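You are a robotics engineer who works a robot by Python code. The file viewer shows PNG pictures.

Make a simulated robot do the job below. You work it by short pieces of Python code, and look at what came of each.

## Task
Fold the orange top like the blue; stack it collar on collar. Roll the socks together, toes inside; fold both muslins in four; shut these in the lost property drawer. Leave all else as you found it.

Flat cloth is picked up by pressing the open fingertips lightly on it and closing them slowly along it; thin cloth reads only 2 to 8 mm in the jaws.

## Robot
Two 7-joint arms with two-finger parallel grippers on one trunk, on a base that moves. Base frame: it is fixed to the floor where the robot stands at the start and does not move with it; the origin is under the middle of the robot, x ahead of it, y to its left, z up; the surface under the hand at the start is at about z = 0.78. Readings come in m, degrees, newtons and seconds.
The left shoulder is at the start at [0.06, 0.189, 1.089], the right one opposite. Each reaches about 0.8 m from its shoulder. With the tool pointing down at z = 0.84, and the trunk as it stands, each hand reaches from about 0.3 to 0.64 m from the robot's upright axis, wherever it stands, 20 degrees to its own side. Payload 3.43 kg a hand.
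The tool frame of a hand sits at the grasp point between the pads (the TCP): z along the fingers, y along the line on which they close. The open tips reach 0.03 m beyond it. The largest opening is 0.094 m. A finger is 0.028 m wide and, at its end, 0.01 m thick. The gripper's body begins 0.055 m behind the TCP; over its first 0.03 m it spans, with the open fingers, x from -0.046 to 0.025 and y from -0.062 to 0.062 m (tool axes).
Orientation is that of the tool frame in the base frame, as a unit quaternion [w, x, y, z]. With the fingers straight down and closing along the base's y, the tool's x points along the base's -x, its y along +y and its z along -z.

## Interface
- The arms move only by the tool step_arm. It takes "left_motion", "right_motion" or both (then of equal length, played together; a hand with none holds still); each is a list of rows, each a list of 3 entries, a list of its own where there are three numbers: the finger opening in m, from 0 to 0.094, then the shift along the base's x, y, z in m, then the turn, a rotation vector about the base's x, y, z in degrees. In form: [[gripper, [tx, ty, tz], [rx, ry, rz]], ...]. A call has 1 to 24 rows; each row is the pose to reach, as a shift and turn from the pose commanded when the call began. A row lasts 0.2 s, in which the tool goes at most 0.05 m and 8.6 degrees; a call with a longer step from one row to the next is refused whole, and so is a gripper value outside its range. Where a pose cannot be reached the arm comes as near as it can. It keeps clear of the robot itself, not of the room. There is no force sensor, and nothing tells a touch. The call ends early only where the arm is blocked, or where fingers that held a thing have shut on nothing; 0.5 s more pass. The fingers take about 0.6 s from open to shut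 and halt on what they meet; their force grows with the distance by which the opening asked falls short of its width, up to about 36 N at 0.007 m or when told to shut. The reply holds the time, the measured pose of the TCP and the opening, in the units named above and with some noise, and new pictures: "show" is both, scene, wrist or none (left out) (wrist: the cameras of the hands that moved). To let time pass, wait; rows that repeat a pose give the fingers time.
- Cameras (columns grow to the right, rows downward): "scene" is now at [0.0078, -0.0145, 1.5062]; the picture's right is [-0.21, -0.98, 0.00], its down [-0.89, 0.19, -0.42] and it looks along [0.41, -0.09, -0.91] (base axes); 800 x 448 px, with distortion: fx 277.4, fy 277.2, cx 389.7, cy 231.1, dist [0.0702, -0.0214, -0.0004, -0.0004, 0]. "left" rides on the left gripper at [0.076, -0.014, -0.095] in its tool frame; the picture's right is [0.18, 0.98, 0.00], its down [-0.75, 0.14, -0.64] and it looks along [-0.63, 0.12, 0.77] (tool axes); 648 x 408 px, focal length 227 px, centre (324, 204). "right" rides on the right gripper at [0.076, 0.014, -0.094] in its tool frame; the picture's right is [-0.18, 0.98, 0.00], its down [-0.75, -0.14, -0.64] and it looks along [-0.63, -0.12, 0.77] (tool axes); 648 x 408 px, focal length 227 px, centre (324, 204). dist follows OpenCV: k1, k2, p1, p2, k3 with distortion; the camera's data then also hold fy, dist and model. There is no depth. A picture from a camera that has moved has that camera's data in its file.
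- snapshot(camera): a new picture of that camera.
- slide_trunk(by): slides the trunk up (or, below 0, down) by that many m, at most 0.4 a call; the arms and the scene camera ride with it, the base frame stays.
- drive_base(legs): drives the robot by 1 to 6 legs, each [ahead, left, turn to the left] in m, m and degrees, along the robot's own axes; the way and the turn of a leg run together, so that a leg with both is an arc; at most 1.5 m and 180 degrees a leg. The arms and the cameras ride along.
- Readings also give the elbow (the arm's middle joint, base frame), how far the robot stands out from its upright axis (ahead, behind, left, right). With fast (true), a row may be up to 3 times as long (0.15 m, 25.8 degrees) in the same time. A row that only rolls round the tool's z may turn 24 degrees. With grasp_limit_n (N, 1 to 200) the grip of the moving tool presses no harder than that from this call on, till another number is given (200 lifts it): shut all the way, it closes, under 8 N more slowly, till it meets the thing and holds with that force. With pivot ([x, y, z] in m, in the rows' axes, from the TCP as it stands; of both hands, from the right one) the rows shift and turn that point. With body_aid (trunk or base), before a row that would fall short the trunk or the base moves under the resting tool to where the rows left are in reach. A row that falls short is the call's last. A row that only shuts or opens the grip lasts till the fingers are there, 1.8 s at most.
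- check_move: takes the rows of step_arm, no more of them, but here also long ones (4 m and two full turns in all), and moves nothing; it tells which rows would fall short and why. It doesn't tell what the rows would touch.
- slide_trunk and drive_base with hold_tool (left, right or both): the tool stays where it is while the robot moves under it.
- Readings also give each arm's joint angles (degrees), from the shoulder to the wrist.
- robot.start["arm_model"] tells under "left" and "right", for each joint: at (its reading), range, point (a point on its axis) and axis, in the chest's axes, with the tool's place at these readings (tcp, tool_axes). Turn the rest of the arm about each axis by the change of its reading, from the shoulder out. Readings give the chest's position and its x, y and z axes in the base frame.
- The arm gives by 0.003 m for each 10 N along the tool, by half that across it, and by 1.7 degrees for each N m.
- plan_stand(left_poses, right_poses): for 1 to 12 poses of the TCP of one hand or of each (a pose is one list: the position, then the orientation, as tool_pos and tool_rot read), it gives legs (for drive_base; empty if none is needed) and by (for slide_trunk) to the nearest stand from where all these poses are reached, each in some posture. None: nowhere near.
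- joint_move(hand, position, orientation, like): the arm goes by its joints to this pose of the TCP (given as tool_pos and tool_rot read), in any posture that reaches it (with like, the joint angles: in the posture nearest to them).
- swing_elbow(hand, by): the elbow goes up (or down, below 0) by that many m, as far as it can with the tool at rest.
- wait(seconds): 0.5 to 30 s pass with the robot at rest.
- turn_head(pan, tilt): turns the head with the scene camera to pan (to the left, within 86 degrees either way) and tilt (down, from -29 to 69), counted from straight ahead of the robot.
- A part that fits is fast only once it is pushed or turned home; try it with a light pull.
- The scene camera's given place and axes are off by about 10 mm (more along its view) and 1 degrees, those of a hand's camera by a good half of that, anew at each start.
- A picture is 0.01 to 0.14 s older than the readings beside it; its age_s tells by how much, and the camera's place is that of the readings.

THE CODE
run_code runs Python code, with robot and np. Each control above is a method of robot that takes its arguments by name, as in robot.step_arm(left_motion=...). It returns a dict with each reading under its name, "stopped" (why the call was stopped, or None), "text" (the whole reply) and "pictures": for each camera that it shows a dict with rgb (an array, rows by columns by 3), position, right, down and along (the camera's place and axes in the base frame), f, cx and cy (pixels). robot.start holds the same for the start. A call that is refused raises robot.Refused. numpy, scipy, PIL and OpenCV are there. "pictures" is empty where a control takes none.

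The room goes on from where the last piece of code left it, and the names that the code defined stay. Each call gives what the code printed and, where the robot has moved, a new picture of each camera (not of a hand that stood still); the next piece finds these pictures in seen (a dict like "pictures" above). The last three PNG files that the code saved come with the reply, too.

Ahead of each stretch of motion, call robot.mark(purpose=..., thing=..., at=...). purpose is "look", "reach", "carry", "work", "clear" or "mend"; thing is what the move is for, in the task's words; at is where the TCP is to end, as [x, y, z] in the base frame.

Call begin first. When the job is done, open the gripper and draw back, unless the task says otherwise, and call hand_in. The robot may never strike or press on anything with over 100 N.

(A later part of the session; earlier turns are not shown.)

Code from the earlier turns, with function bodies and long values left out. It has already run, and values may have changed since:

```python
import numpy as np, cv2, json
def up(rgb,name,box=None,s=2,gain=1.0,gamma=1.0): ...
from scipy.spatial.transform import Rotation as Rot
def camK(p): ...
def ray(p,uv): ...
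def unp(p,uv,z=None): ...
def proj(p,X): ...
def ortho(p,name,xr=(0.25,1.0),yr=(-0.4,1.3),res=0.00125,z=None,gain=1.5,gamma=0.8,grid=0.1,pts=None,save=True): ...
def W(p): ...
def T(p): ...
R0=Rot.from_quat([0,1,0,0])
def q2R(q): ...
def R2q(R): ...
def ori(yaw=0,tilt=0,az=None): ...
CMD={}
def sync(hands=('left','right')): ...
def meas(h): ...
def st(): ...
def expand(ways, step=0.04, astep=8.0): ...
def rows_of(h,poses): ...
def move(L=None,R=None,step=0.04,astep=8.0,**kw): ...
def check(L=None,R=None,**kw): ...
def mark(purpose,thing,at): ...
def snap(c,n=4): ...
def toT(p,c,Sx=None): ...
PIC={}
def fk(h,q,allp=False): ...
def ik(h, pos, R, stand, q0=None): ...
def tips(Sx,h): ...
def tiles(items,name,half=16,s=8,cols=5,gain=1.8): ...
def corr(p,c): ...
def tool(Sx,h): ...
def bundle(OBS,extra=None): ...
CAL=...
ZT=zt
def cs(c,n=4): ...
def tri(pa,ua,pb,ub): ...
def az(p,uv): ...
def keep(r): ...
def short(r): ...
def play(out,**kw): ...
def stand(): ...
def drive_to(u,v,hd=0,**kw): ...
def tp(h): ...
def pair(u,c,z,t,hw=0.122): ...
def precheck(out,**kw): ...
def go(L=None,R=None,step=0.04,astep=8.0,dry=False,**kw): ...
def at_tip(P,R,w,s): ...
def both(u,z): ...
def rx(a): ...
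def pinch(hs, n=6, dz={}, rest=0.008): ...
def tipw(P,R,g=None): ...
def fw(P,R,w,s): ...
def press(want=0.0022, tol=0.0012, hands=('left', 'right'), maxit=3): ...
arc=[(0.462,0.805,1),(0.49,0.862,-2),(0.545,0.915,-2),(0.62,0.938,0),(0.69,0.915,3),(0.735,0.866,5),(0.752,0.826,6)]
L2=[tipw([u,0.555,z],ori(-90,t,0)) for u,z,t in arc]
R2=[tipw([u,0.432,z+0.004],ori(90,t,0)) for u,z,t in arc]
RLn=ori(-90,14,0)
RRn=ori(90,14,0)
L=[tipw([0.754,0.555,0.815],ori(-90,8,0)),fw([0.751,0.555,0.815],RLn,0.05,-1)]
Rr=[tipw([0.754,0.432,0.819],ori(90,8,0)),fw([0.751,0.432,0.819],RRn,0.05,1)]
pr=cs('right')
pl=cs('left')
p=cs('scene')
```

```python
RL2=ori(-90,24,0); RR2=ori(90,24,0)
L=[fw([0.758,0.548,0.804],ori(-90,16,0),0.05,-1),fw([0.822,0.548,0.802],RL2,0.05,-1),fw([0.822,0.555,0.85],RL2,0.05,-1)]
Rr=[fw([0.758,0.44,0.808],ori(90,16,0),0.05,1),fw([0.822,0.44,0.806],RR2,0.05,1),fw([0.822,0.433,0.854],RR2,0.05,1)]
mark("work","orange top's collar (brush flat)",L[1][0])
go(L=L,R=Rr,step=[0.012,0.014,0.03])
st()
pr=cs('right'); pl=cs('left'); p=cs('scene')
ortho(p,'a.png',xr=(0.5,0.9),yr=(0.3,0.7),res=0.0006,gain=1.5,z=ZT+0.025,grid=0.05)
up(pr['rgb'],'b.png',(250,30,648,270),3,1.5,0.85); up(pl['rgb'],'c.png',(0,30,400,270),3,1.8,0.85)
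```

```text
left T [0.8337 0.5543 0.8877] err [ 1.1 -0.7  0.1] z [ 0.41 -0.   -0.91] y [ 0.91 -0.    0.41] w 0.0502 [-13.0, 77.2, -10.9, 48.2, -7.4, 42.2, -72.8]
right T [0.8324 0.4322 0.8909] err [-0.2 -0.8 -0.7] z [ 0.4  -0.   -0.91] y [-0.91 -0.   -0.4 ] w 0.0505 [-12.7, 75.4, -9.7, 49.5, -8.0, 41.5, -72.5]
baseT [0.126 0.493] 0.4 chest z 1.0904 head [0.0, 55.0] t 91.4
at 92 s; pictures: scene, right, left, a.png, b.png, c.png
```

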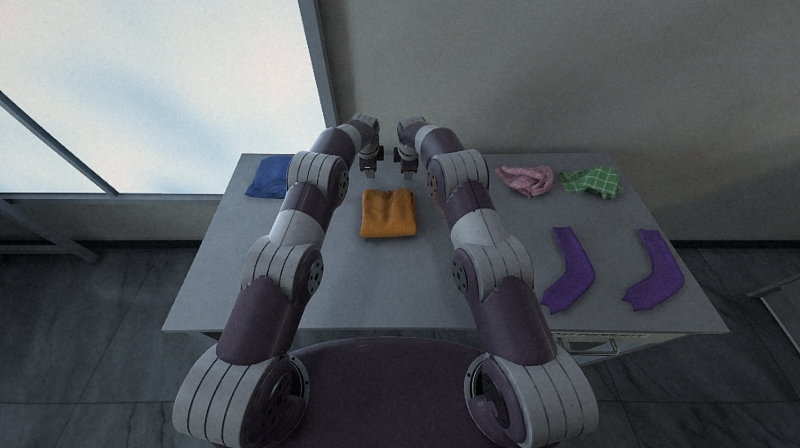

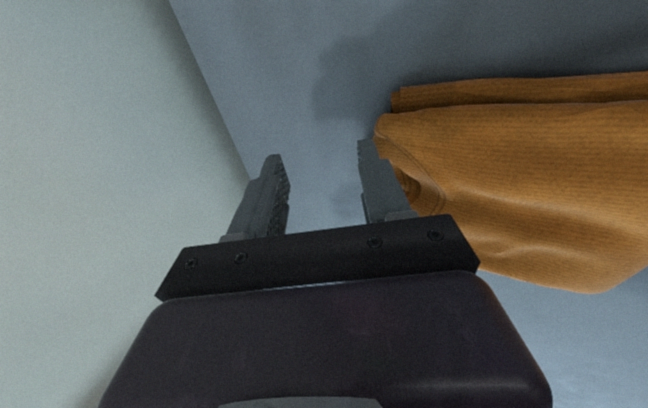

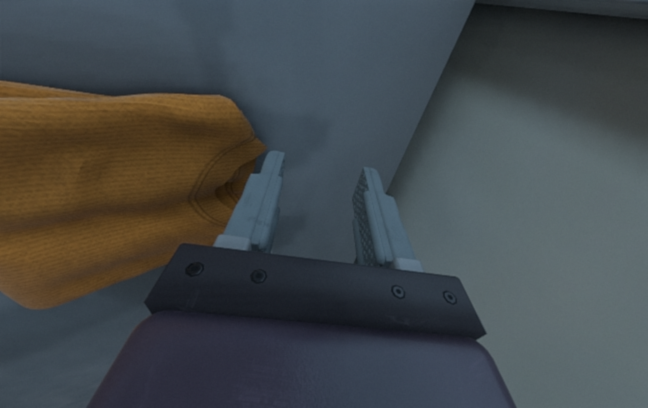

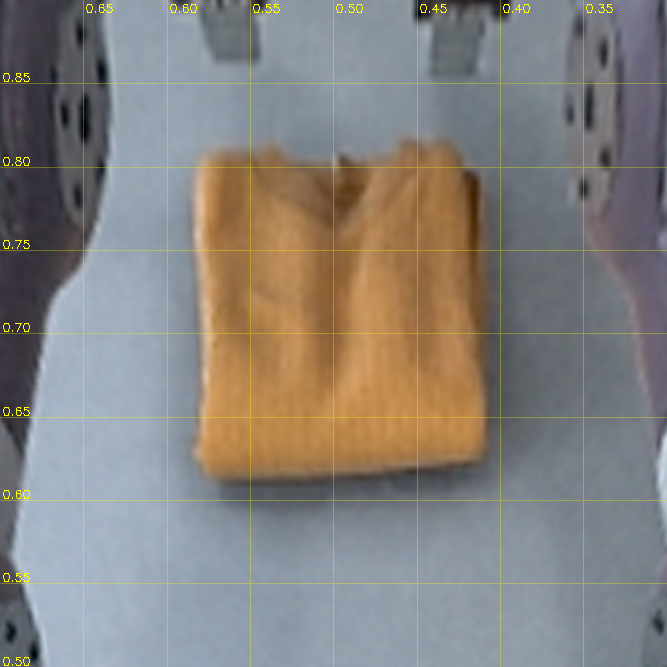

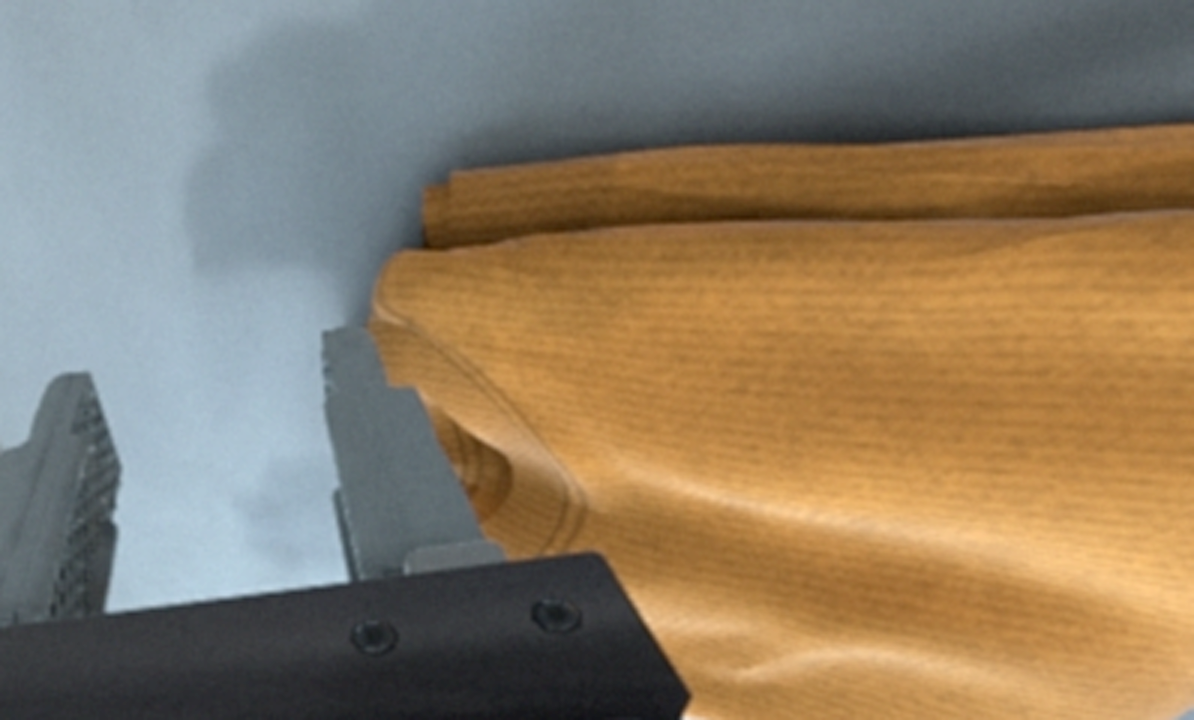

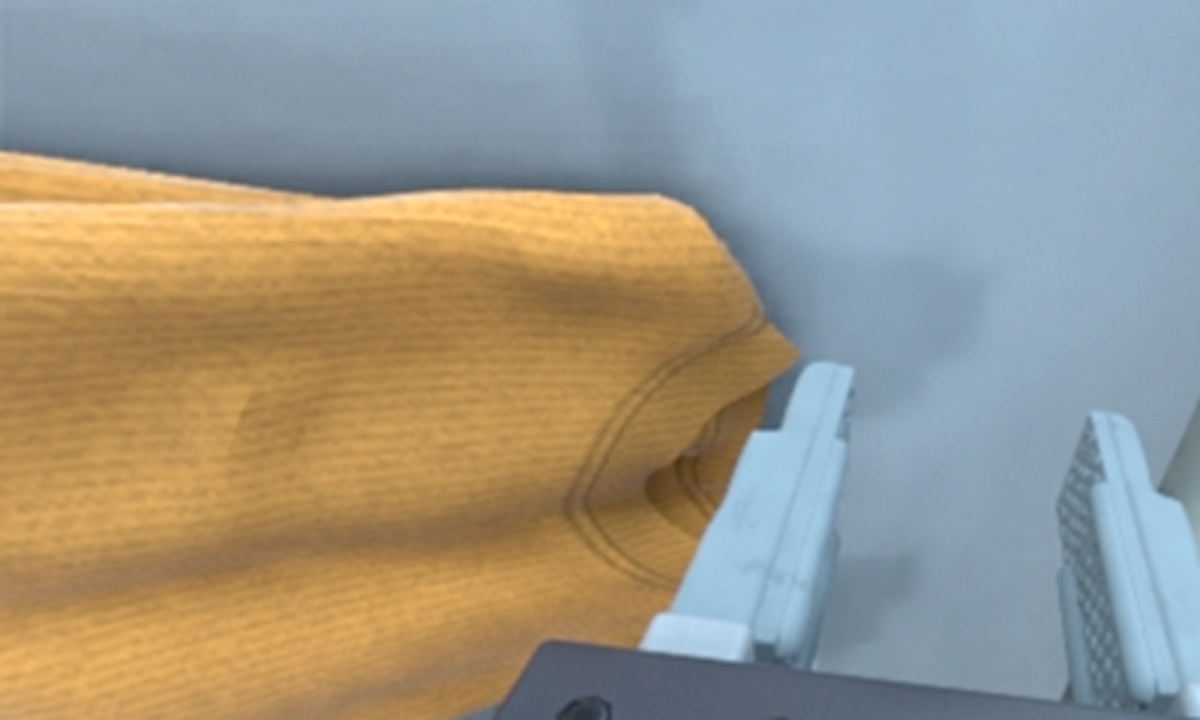

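```python
mark("reach","orange top's fold",[0.632,0.496,0.815])
drive_to(0.178,0.60)
L=[([0.60,0.90,0.93],ori(0,0),0.06)]
Rr=[([0.630,0.496,0.87],ori(90,8,0),0.054)]
go(L=L,R=Rr,step=0.045)
st()
pr=cs('right'); p=cs('scene')
ortho(pr,'b.png',xr=(0.56,0.84),yr=(0.38,0.62),res=0.0004,z=ZT+.015,grid=0.02,gain=1.4,pts=tp('right'))
```

```text
left T [0.5986 0.899  0.9307] err [-1.4 -1.   0.7] z [-0. -0. -1.] y [-0.  1. -0.] w 0.0594 [17.5, 28.9, 5.3, 111.8, 0.0, 34.0, -17.3]
right T [0.6287 0.4954 0.8702] err [-1.3 -0.6  0.2] z [ 0.14  0.01 -0.99] y [-0.99  0.   -0.14] w 0.0535 [-13.4, 34.8, 10.7, 110.6, -5.9, 15.9, -71.2]
baseT [0.18  0.599] 0.0 chest z 1.0904 head [0.0, 55.0] t 96.1
at 96 s; pictures: scene, right, left, b.png
```

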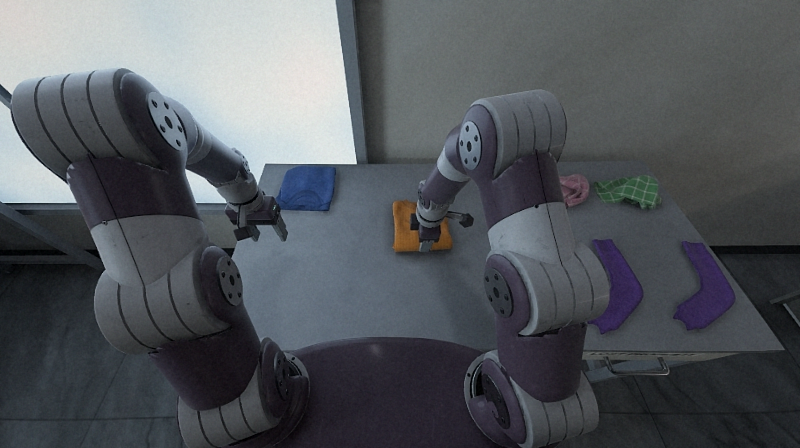

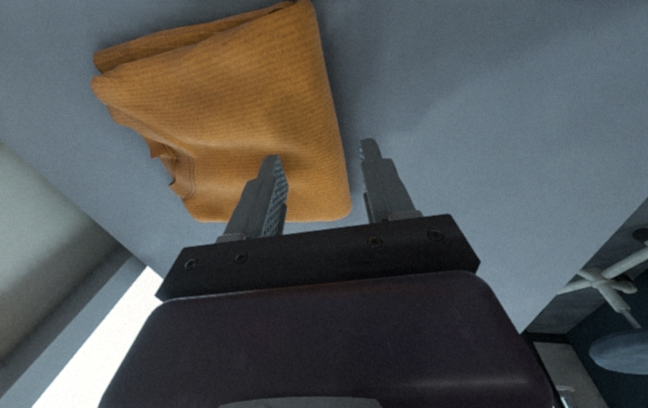

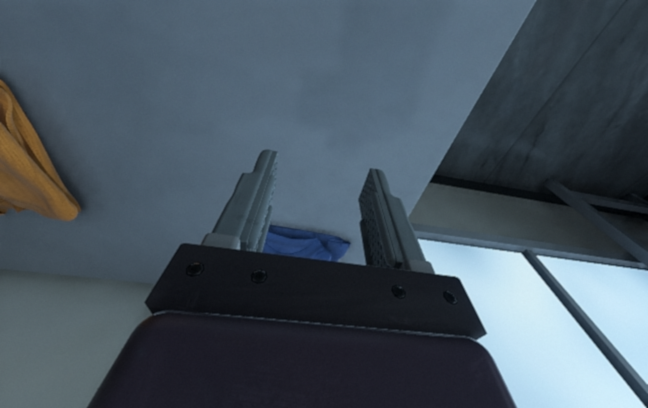

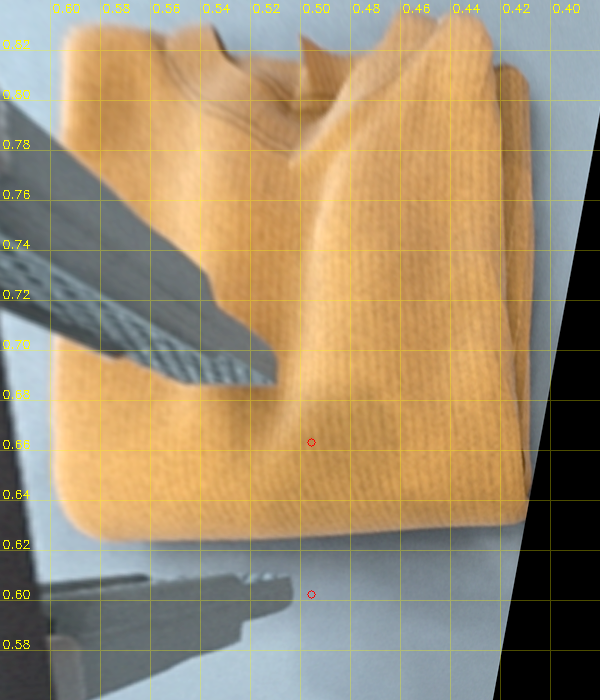

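```python
go(R=[([0.635,0.497,0.835],ori(90,8,0),0.05),([0.635,0.497,0.816],)],step=[0.03,0.01])
press(hands=('right',))
pinch({'right':-1},n=5,dz={'right':-0.002})
st()
u0=CMD['right'][0][0]; print(u0)
ws=[([0.62,0.497,0.826],ori(90,6,0)),([0.525,0.497,0.826],ori(90,4,0))]
C=np.array([0.63,0.547]); d=np.array([0.525,0.497])-C
for a in np.linspace(0,-180,19)[1:]:
    q=C+Rot.from_euler('z',a,degrees=True).apply([d[0],d[1],0])[:2]
    ws.append(([q[0],q[1],0.826],ori(90+a,4*(1+a/180),a)))
print(ws[-1][0]); go(R=ws,step=0.025,astep=8.5,dry=True)
```

```text
press {'right': (np.float64(0.8194), np.float64(3.4))}
left T [0.5978 0.9002 0.9309] err [-2.2  0.2  0.9] z [-0. -0. -1.] y [ 0.  1. -0.] w 0.0594 [17.5, 29.1, 5.3, 111.5, -0.1, 34.2, -17.2]
right T [0.6534 0.4969 0.8199] err [-2.4 -0.1  5.9] z [ 0.15  0.01 -0.99] y [-0.99  0.   -0.15] w 0.0081 [-12.6, 44.8, 11.7, 102.0, -5.8, 13.3, -71.8]
baseT [0.18  0.599] 0.1 chest z 1.0908 head [0.0, 55.0] t 99.0
0.655795629443573
[np.float64(0.735), np.float64(0.5970000000000001), 0.826]
CHECK(42 rows): right hand would fall short: row 24 (row 24: joint 7 at its end (1 is at the shoulder); short by 0.005 m and 80.0 degrees; another posture of the arm reaches the last pose; with body_aid the robot looks for a place from which the rows are in reach)
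not ok
at 99 s; pictures: scene, right
```

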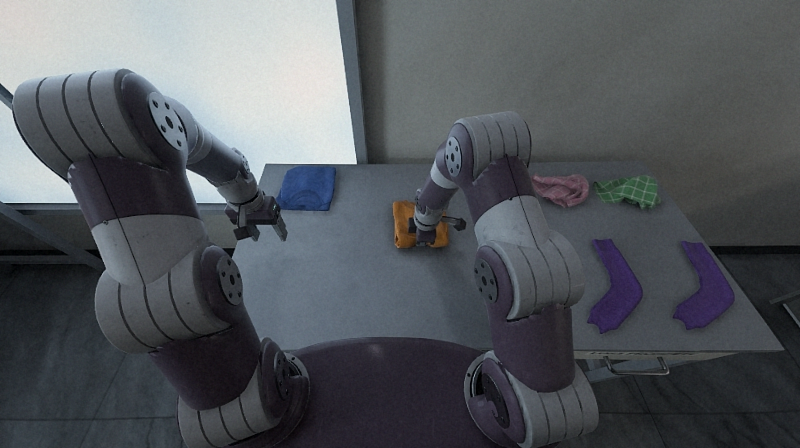

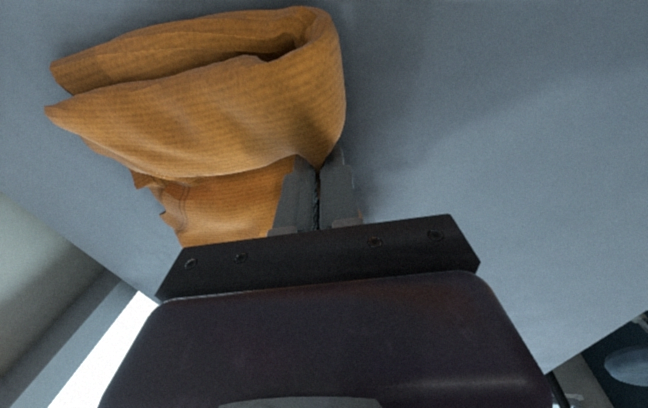

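```python
out=expand({'right':ws},0.025,10.1)
print(len(out['right']))
# split so that no row turns by more than 8.6 degrees
ws=[([0.62,0.497,0.826],ori(90,6,0)),([0.525,0.497,0.826],ori(90,4,0))]
for a in np.linspace(0,-180,23)[1:]:
    q=C+Rot.from_euler('z',a,degrees=True).apply([d[0],d[1],0])[:2]
    ws.append(([q[0],q[1],0.826],ori(90+a,4*(1+a/180),a)))
out=expand({'right':ws},0.025,8.5); n=len(out['right']); print(n)
assert precheck({'right':out['right'][:-1]})
mark("carry","orange top (turn it collar toward me)",ws[-1][0])
play(out)
st()
pr=cs('right'); p=cs('scene')
ortho(p,'a.png',xr=(0.45,0.9),yr=(0.4,0.85),res=0.0006,gain=1.5,z=ZT+0.02,grid=0.05)
ortho(pr,'b.png',xr=(0.5,0.84),yr=(0.46,0.74),res=0.0005,z=ZT+.015,grid=0.02,gain=1.4,pts=tp('right'))
```

```text
24
28
left T [0.5988 0.9002 0.9307] err [-1.2  0.2  0.7] z [-0. -0. -1.] y [ 0.  1. -0.] w 0.0594 [17.5, 28.9, 5.3, 111.7, -0.1, 34.1, -17.3]
right T [0.7336 0.5966 0.8271] err [-1.4 -0.4  1.1] z [-0. -0. -1.] y [ 1.  0. -0.] w 0.0057 [-20.8, 58.3, 17.9, 53.3, 0.1, 50.6, 110.5]
baseT [0.18  0.599] 0.1 chest z 1.0904 head [0.0, 55.0] t 106.1
at 106 s; pictures: scene, right, a.png, b.png
```

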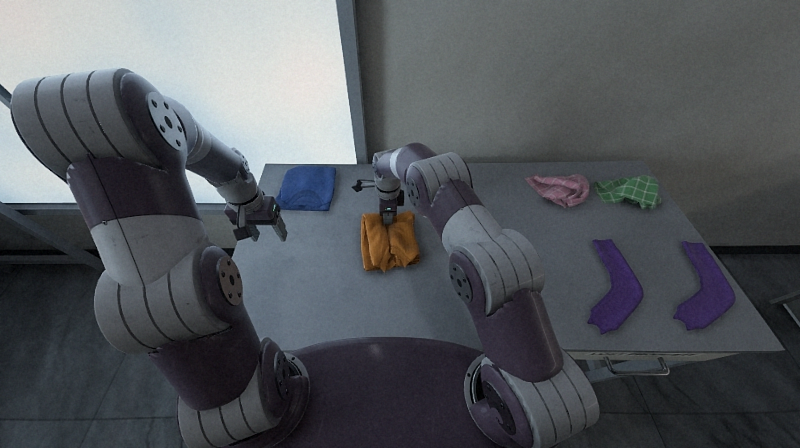

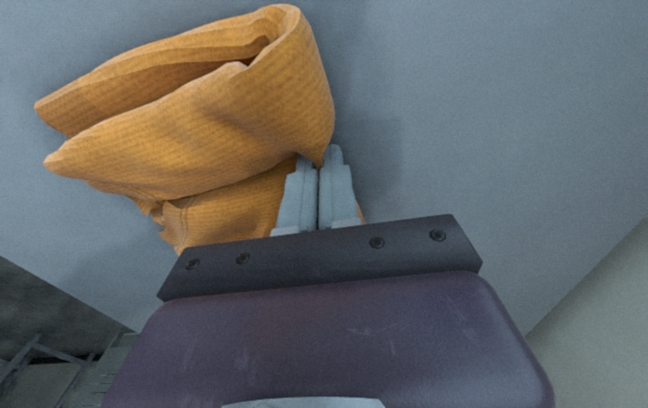

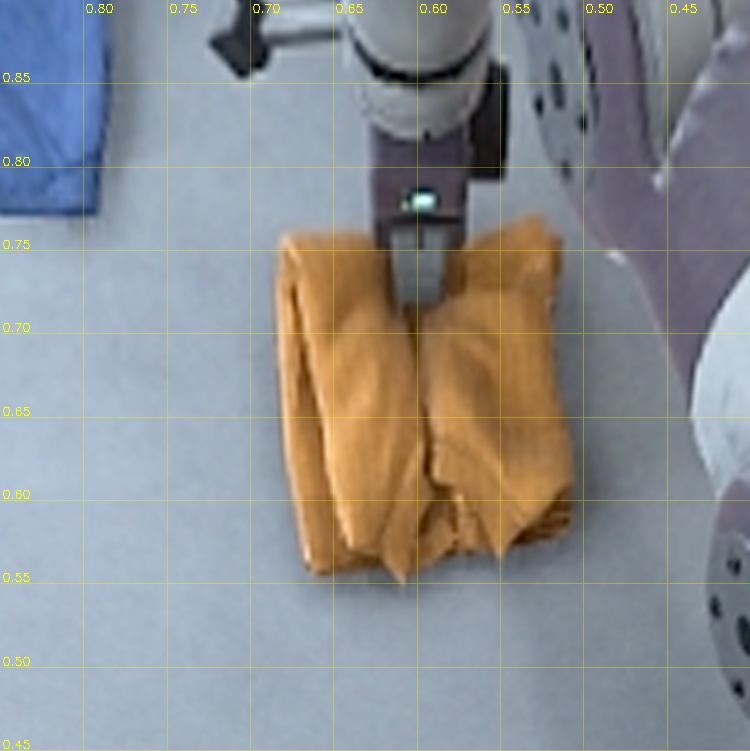

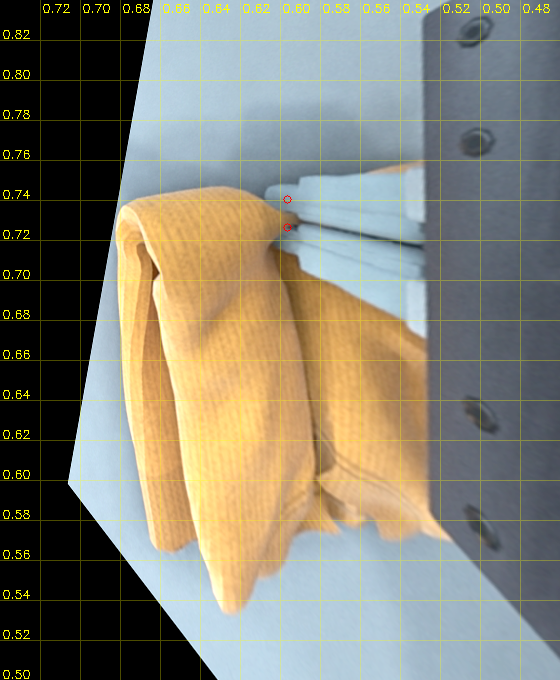

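```python
mark("clear","orange top",[0.66,0.47,0.90])
go(R=[([0.752,0.597,0.828],ori(-90,3,0),0.045),([0.75,0.597,0.885],),([0.66,0.46,0.90],ori(0,0),0.06)],step=[0.007,0.03,0.04])
st()
pr=cs('right'); p=cs('scene',8)
ortho(p,'a.png',xr=(0.5,0.85),yr=(0.42,0.77),res=0.0005,gain=1.5,z=ZT+0.02,grid=0.05)
ortho(pr,'b.png',xr=(0.5,0.84),yr=(0.46,0.74),res=0.0005,z=ZT+.015,grid=0.02,gain=1.4,pts=tp('right'))
```

```text
left T [0.5989 0.8997 0.9303] err [-1.1 -0.3  0.3] z [-0. -0. -1.] y [ 0.  1. -0.] w 0.0594 [17.5, 29.0, 5.3, 111.6, -0.1, 34.1, -17.2]
right T [0.6587 0.4593 0.9003] err [-1.3 -0.7  0.3] z [ 0. -0. -1.] y [-0.  1. -0.] w 0.0608 [-7.0, 26.4, 29.8, 84.2, -0.4, 39.4, 7.0]
baseT [0.18  0.599] 0.1 chest z 1.0904 head [0.0, 55.0] t 110.3
at 110 s; pictures: scene, right, a.png, b.png
```

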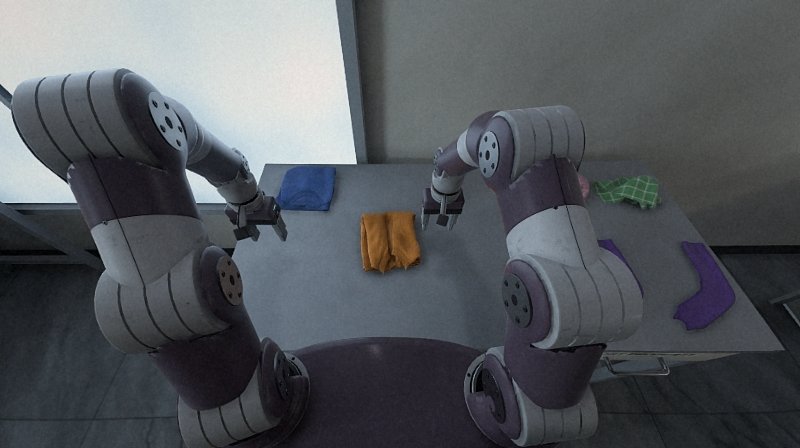

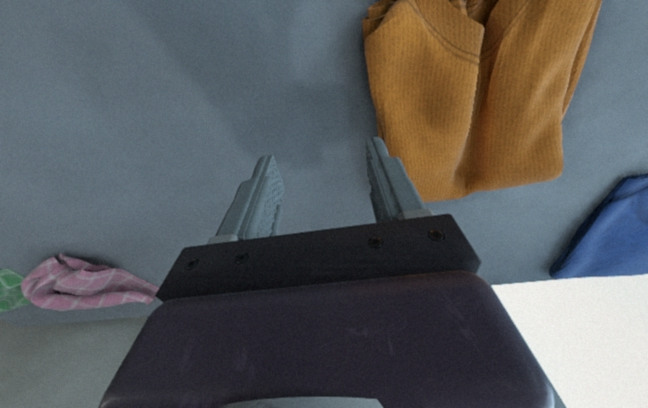

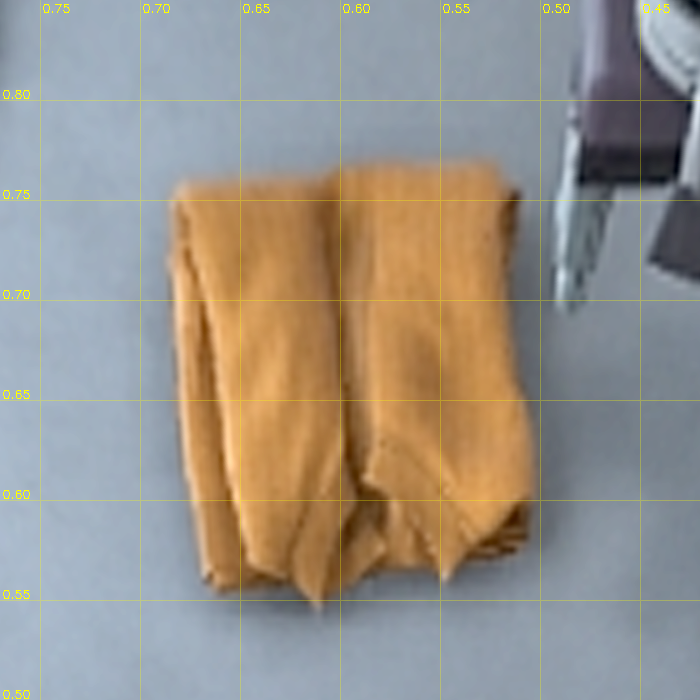

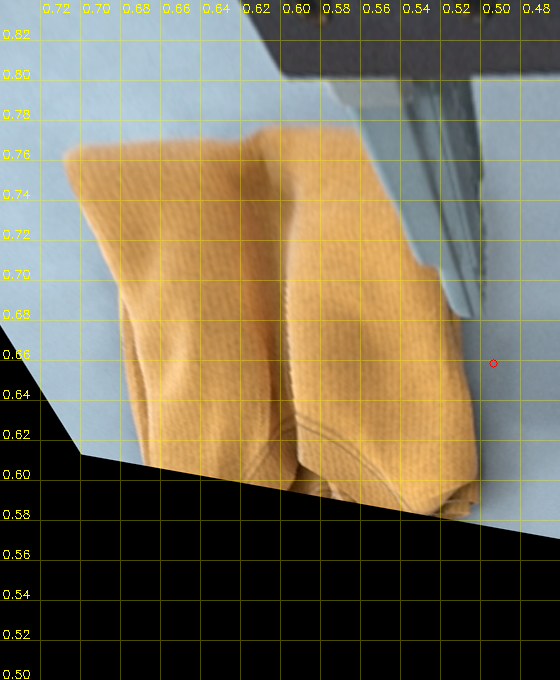

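```python
p2=corr(PIC['2scene'],CAL['scene'])
print('left stretcher',unp(p2,(302,345),0.12),unp(p2,(302,345),0.2),'leg',unp(p2,(300,346),0.0))
def rz(a): return Rot.from_euler('z',a,degrees=True)
PC=np.array([0.651,0.594,0]); PA=5.0
def pk(du,dv,z,C=PC,A=PA): return C+rz(A).apply([du,dv,z])
def sideR(s,A=PA,lean=35,tilt=11): return rz(A)*Rot.from_euler('y',-tilt,degrees=True)*rx(-s*lean)*R0
wl,wr=0.066,0.058
L=[fw(pk(0,0.105,0.84),sideR(1),wl,1),fw(pk(0,0.094,0.80),sideR(1),wl,1)]
Rr=[fw(pk(0,-0.105,0.84),sideR(-1),wr,-1),fw(pk(0,-0.094,0.804),sideR(-1),wr,-1)]
for h,s,v in(('left',1,0.935),('right',-1,0.825)):
    for z in (0.80,0.86):
        Rh=sideR(s,0); print(h,ik(h,np.array([0.872,v,z])-Rh.apply([0,0,0.03]),Rh,(0.26,0.69,0,1.09)))
mark("reach","orange top's sides",L[-1][0])
go(L=L,R=Rr,step=[0.04,0.02])
st()
pr=cs('right'); pl=cs('left')
up(pr['rgb'],'b.png',(150,0,648,270),2,1.5,0.85); up(pl['rgb'],'c.png',(0,0,500,270),2,1.8,0.85)
```

```text
left stretcher [0.40498364 1.01940332 0.12      ] [0.38796407 0.99584558 0.2       ] leg [0.42594501 1.06386647 0.        ]
left (array([ 19.86169921,  77.52220999, -12.32515659,  70.45868305,
        45.60972589,  53.        , -53.15656503]), np.float64(4.669013829812759), np.float64(4.303204763877444))
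left (array([ 19.62162862,  68.30751135, -12.32616501,  77.02257226,
        44.86341362,  53.        , -50.99818159]), np.float64(6.505839037106431), np.float64(6.103674359375411))
right (array([-20.25999082,  70.12701383,  13.68273385,  44.12005444,
        48.87933303,  40.02595829, -18.37835181]), np.float64(0.00013989077334686833), np.float64(0.0))
right (array([-20.25618982,  63.42282787,   9.6709261 ,  51.81051796,
        46.31263205,  42.06927537, -14.97911438]), np.float64(0.00011660207179064813), np.float64(0.0))
left T [0.6347 0.6766 0.8434] err [-0.7 -0.6  0.7] z [ 0.21 -0.56 -0.81] y [ 0.04  0.83 -0.56] w 0.0653 [0.7, 37.0, 24.2, 104.7, 89.9, 33.8, -84.5]
right T [0.6496 0.505  0.845 ] err [-1.2 -1.2  0.5] z [ 0.1   0.58 -0.81] y [-0.18  0.81  0.56] w 0.0578 [3.4, 27.3, 48.5, 77.3, 62.7, 41.5, -65.9]
baseT [0.18  0.599] 0.0 chest z 1.0904 head [0.0, 55.0] t 112.6
at 113 s; pictures: scene, right, left, b.png, c.png
```

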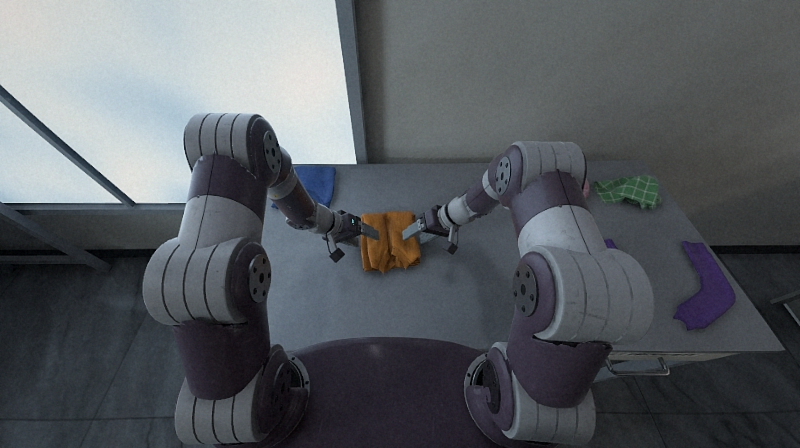

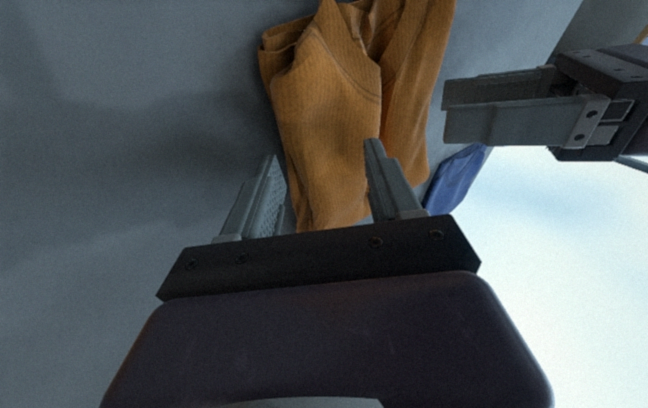

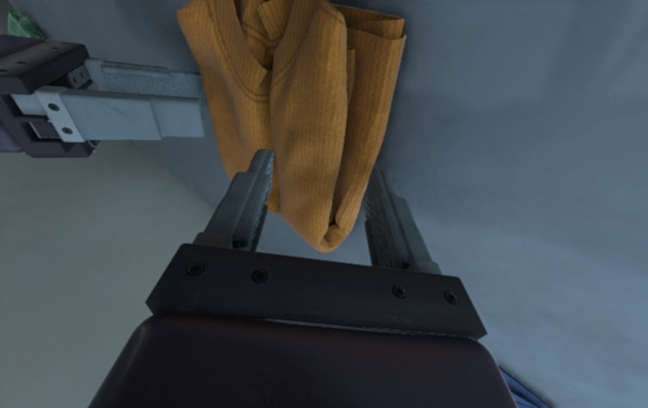

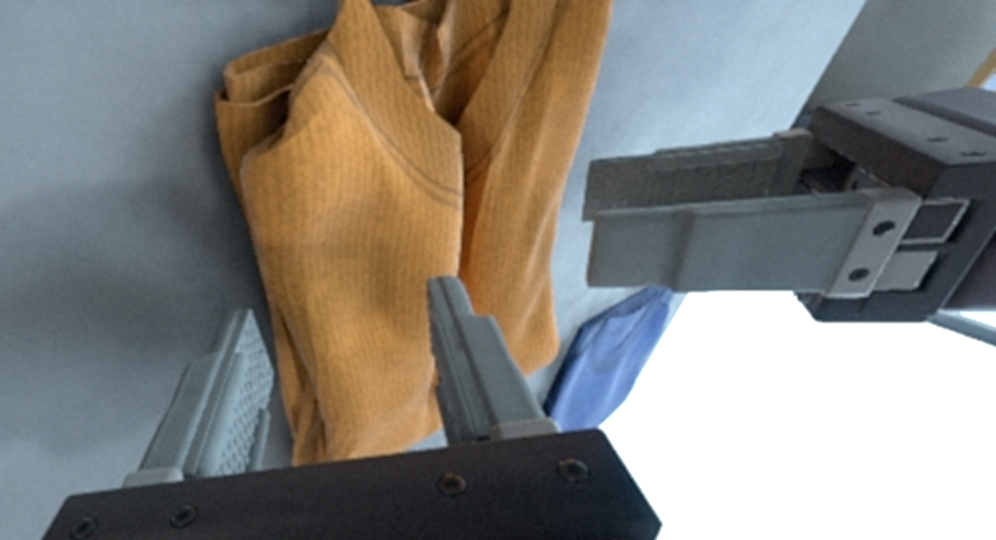

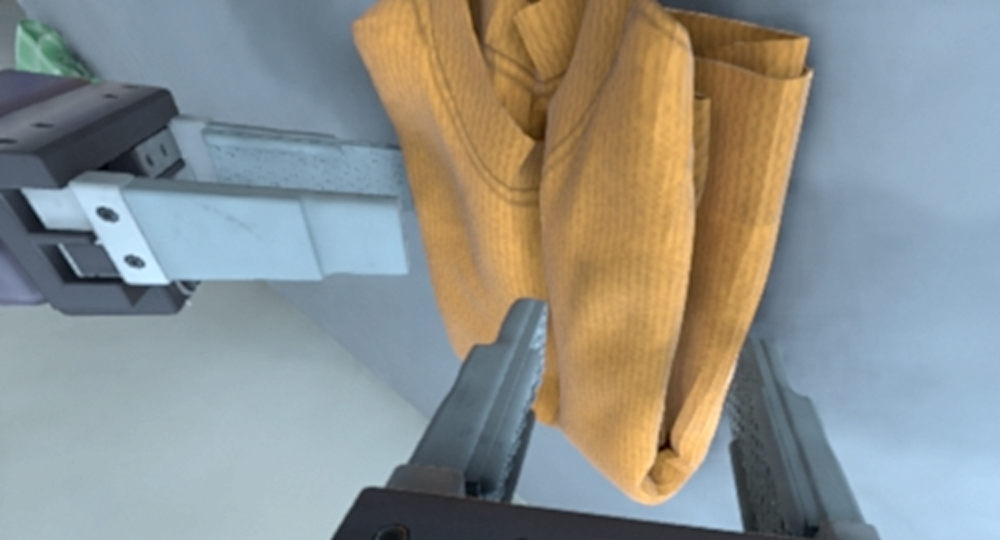

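```python
print('collar V',tri(pr,(381,65),pl,(268,68.5)))
print('seam V',tri(pr,(381,99),pl,(269,100)))
for stv in [(0.30,0.69,0,1.09),(0.33,0.69,0,1.09),(0.30,0.69,0,1.15),(0.33,0.69,0,1.14)]:
  for h,s,v in(('left',1,0.94),('right',-1,0.825)):
    for z in (0.80,0.86):
        Rh=sideR(s,0); q,e,a=ik(h,np.array([0.872,v,z])-Rh.apply([0,0,0.03]),Rh,stv); print(stv,h,z,np.round(q),round(e,1))
ortho(pr,'b.png',xr=(0.54,0.8),yr=(0.46,0.72),res=0.0004,z=ZT+.008,grid=0.02,gain=1.4,pts=tp('right'))
ortho(pl,'c.png',xr=(0.54,0.8),yr=(0.46,0.72),res=0.0004,z=ZT+.008,grid=0.02,gain=1.6,pts=tp('left'))
```

```text
collar V (array([0.60534496, 0.59034539, 0.79810486]), np.float64(0.004280580095343642))
seam V (array([0.62722026, 0.59210051, 0.80106512]), np.float64(0.006897043452358404))
(0.3, 0.69, 0, 1.09) left 0.8 [ 22.  74. -12.  80.  47.  53. -59.] 1.5
(0.3, 0.69, 0, 1.09) left 0.86 [ 22.  65. -12.  86.  46.  53. -56.] 3.7
(0.3, 0.69, 0, 1.09) right 0.8 [-22.  56.  31.  48.  56.  35. -26.] 0.0
(0.3, 0.69, 0, 1.09) right 0.86 [-22.  48.  28.  54.  52.  37. -21.] 0.0
(0.33, 0.69, 0, 1.09) left 0.8 [ 24.  63.   5.  78.  48.  52. -63.] 0.0
(0.33, 0.69, 0, 1.09) left 0.86 [ 24.  62. -12.  92.  47.  53. -61.] 1.6
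(0.33, 0.69, 0, 1.09) right 0.8 [-23.  49.  37.  54.  63.  31. -34.] 0.0
(0.33, 0.69, 0, 1.09) right 0.86 [-23.  40.  36.  59.  57.  34. -26.] 0.0
(0.3, 0.69, 0, 1.15) left 0.8 [ 23.  84. -12.  71.  47.  53. -61.] 0.3
(0.3, 0.69, 0, 1.15) left 0.86 [ 22.  74. -12.  80.  47.  53. -59.] 1.5
(0.3, 0.69, 0, 1.15) right 0.8 [-22.  66.  31.  41.  59.  34. -30.] 0.0
(0.3, 0.69, 0, 1.15) right 0.86 [-22.  56.  31.  48.  56.  35. -26.] 0.0
(0.33, 0.69, 0, 1.14) left 0.8 [ 24.  69.   8.  71.  49.  51. -66.] 0.0
(0.33, 0.69, 0, 1.14) left 0.86 [ 24.  63.   2.  80.  48.  53. -63.] 0.0
(0.33, 0.69, 0, 1.14) right 0.8 [-23.  55.  44.  42.  64.  31. -34.] 0.0
(0.33, 0.69, 0, 1.14) right 0.86 [-23.  47.  38.  55.  62.  32. -32.] 0.0
at 113 s; pictures: b.png, c.png
```

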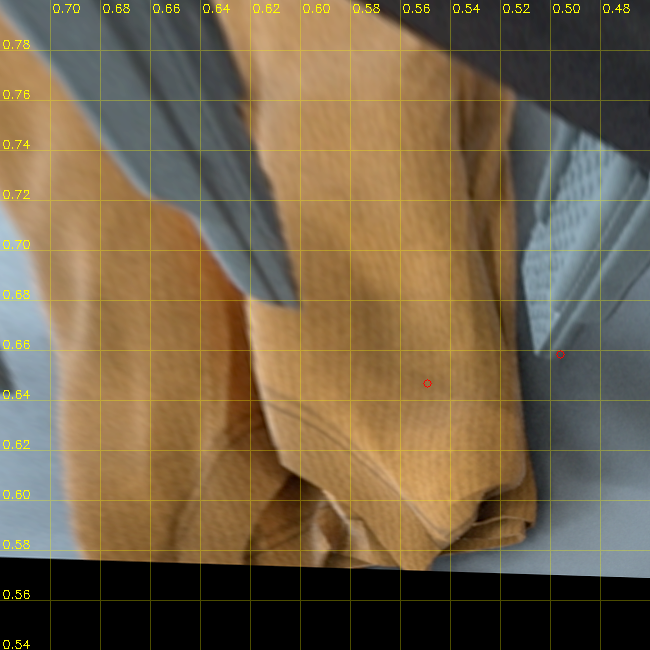

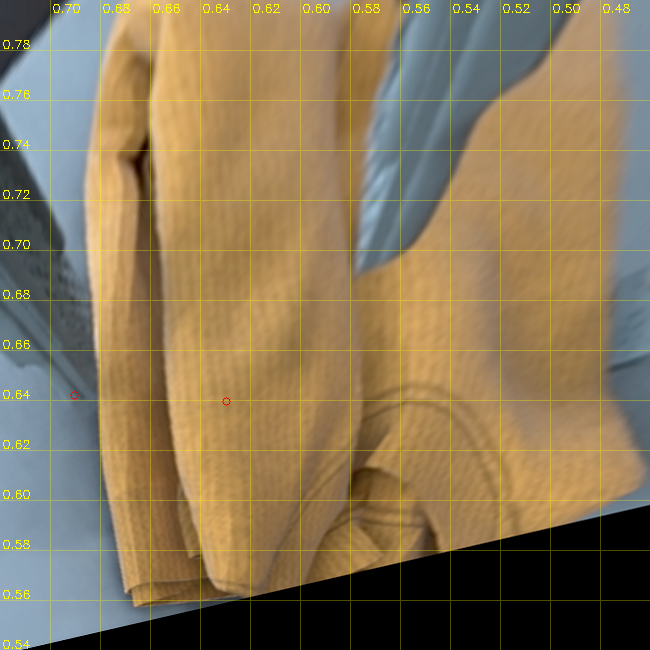

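```python
RLs=sideR(1,lean=33); RRs=sideR(-1,lean=33)
go(L=[fw(pk(0,0.094,0.782),RLs,wl,1)],R=[fw(pk(0,-0.091,0.786),RRs,wr,-1)],step=0.01)
press(want=0.0015,tol=0.001)
def edge(h,s): 
    p,R,g=CMD[h]; return p+R.apply([0,s*g/2,0.03])
zl=edge('left',1)[2]; zr=edge('right',-1)[2]; print(zl,zr)
out={'left':[],'right':[]}; n=7
for j in range(1,n+3):
    f=min(j/n,1.0)
    for h,s,R_,w0,v0,v1,z in(('left',1,RLs,wl,0.094,0.057,zl),('right',-1,RRs,wr,-0.091,-0.056,zr)):
        g=w0+(0.014-w0)*f if j<=n else 0.009
        P=pk(0,v0+(v1-v0)*min(1,f*1.15),z+(0.0015 if j>n else 0))
        out[h].append([at_tip(P,R_,g,s),R_,g if j<=n else 0.0])
play(out); st()
pr=cs('right'); pl=cs('left')
up(pr['rgb'],'b.png',(150,0,648,270),2,1.5,0.85); up(pl['rgb'],'c.png',(0,0,500,270),2,1.8,0.85)
```

```text
press {'left': (np.float64(0.827), np.float64(2.7)), 'right': (np.float64(0.8301), np.float64(3.9))}
0.7820000000000003 0.7860000000000003
left T [0.6381 0.6618 0.8129] err [-1.6 -1.   2.3] z [ 0.21 -0.53 -0.82] y [ 0.03  0.84 -0.54] w 0.0076 [-2.6, 40.9, 26.8, 99.8, 95.2, 31.5, -87.1]
right T [0.6501 0.5251 0.8171] err [-1.7 -0.1  2.5] z [ 0.11  0.56 -0.82] y [-0.18  0.82  0.54] w 0.0081 [-0.2, 30.8, 50.4, 74.0, 66.7, 37.8, -67.4]
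baseT [0.18  0.599] 0.1 chest z 1.0904 head [0.0, 55.0] t 115.5
at 116 s; pictures: scene, right, left, b.png, c.png
```

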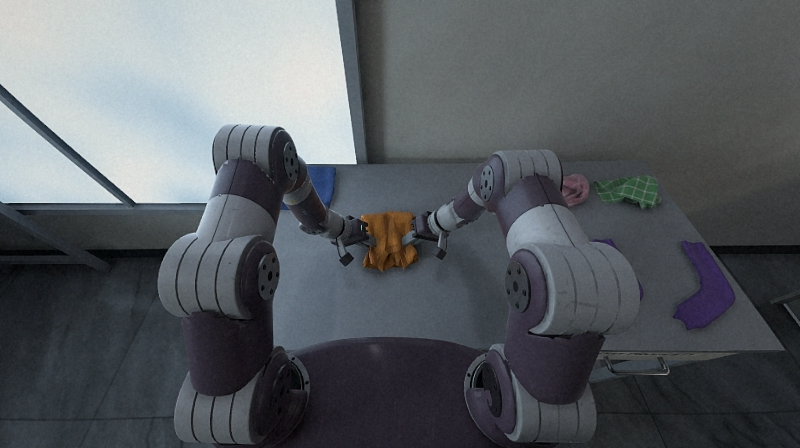

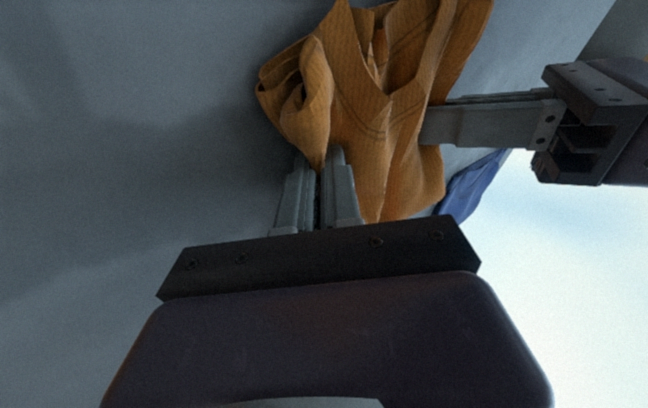

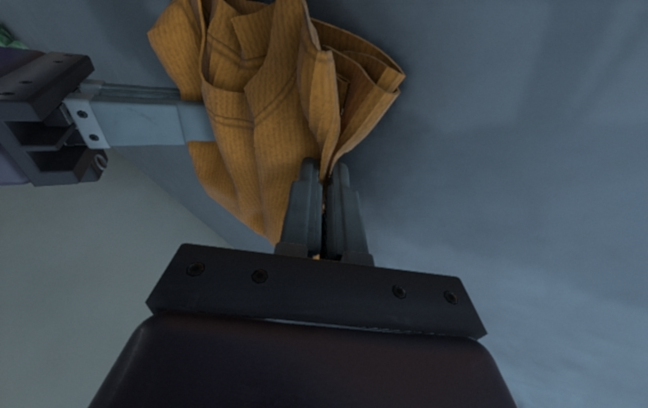

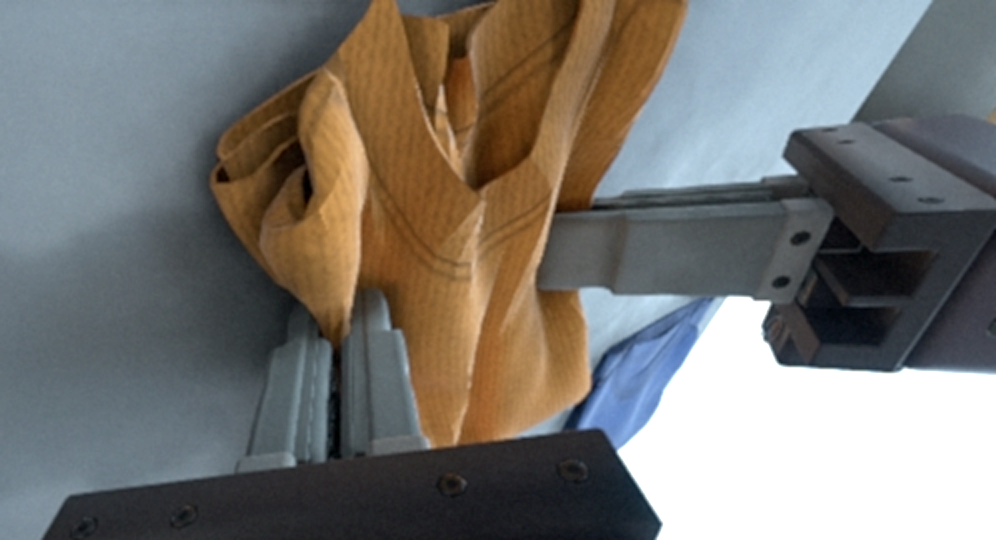

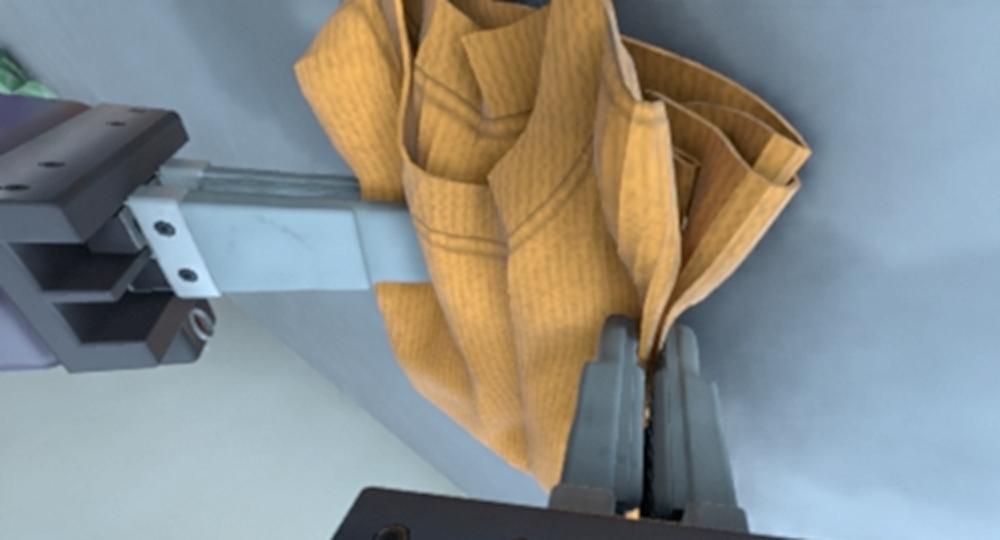

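```python
def hold(C,A,z,hw,leanL=33,leanR=33,tilt=11):
    Rl=sideR(1,A,leanL,tilt); Rr_=sideR(-1,A,leanR,tilt)
    return tipw(pk(0,hw,z,np.array([C[0],C[1],0]),A),Rl),tipw(pk(0,-hw,z+0.004,np.array([C[0],C[1],0]),A),Rr_)
ws=[hold(PC,5,0.81,0.056),hold(PC+[0,0.01,0],0,0.86,0.06)]
mark("carry","orange top onto the blue",[0.865,0.955,0.835])
go(L=[w[0] for w in ws],R=[w[1] for w in ws],step=0.018)
st()
pr=cs('right'); pl=cs('left'); p=cs('scene')
up(p['rgb'],'a.png',(320,170,460,290),6,1.8,0.85)
up(pr['rgb'],'b.png',(150,0,648,270),2,1.5,0.85); up(pl['rgb'],'c.png',(0,0,500,270),2,1.8,0.85)
```

```text
left T [0.6453 0.6799 0.886 ] err [-0.9 -0.5  1.3] z [ 0.16 -0.54 -0.83] y [ 0.1   0.84 -0.53] w 0.007 [0.7, 34.0, 18.6, 104.9, 72.5, 34.7, -69.6]
right T [0.645  0.5268 0.8897] err [-1.2 -0.8  1. ] z [ 0.16  0.54 -0.82] y [-0.11  0.84  0.53] w 0.0073 [-1.1, 19.2, 45.1, 86.7, 65.2, 36.4, -59.1]
baseT [0.18  0.599] 0.0 chest z 1.092 head [0.0, 55.0] t 117.5
at 118 s; pictures: scene, right, left, a.png, b.png, c.png
```

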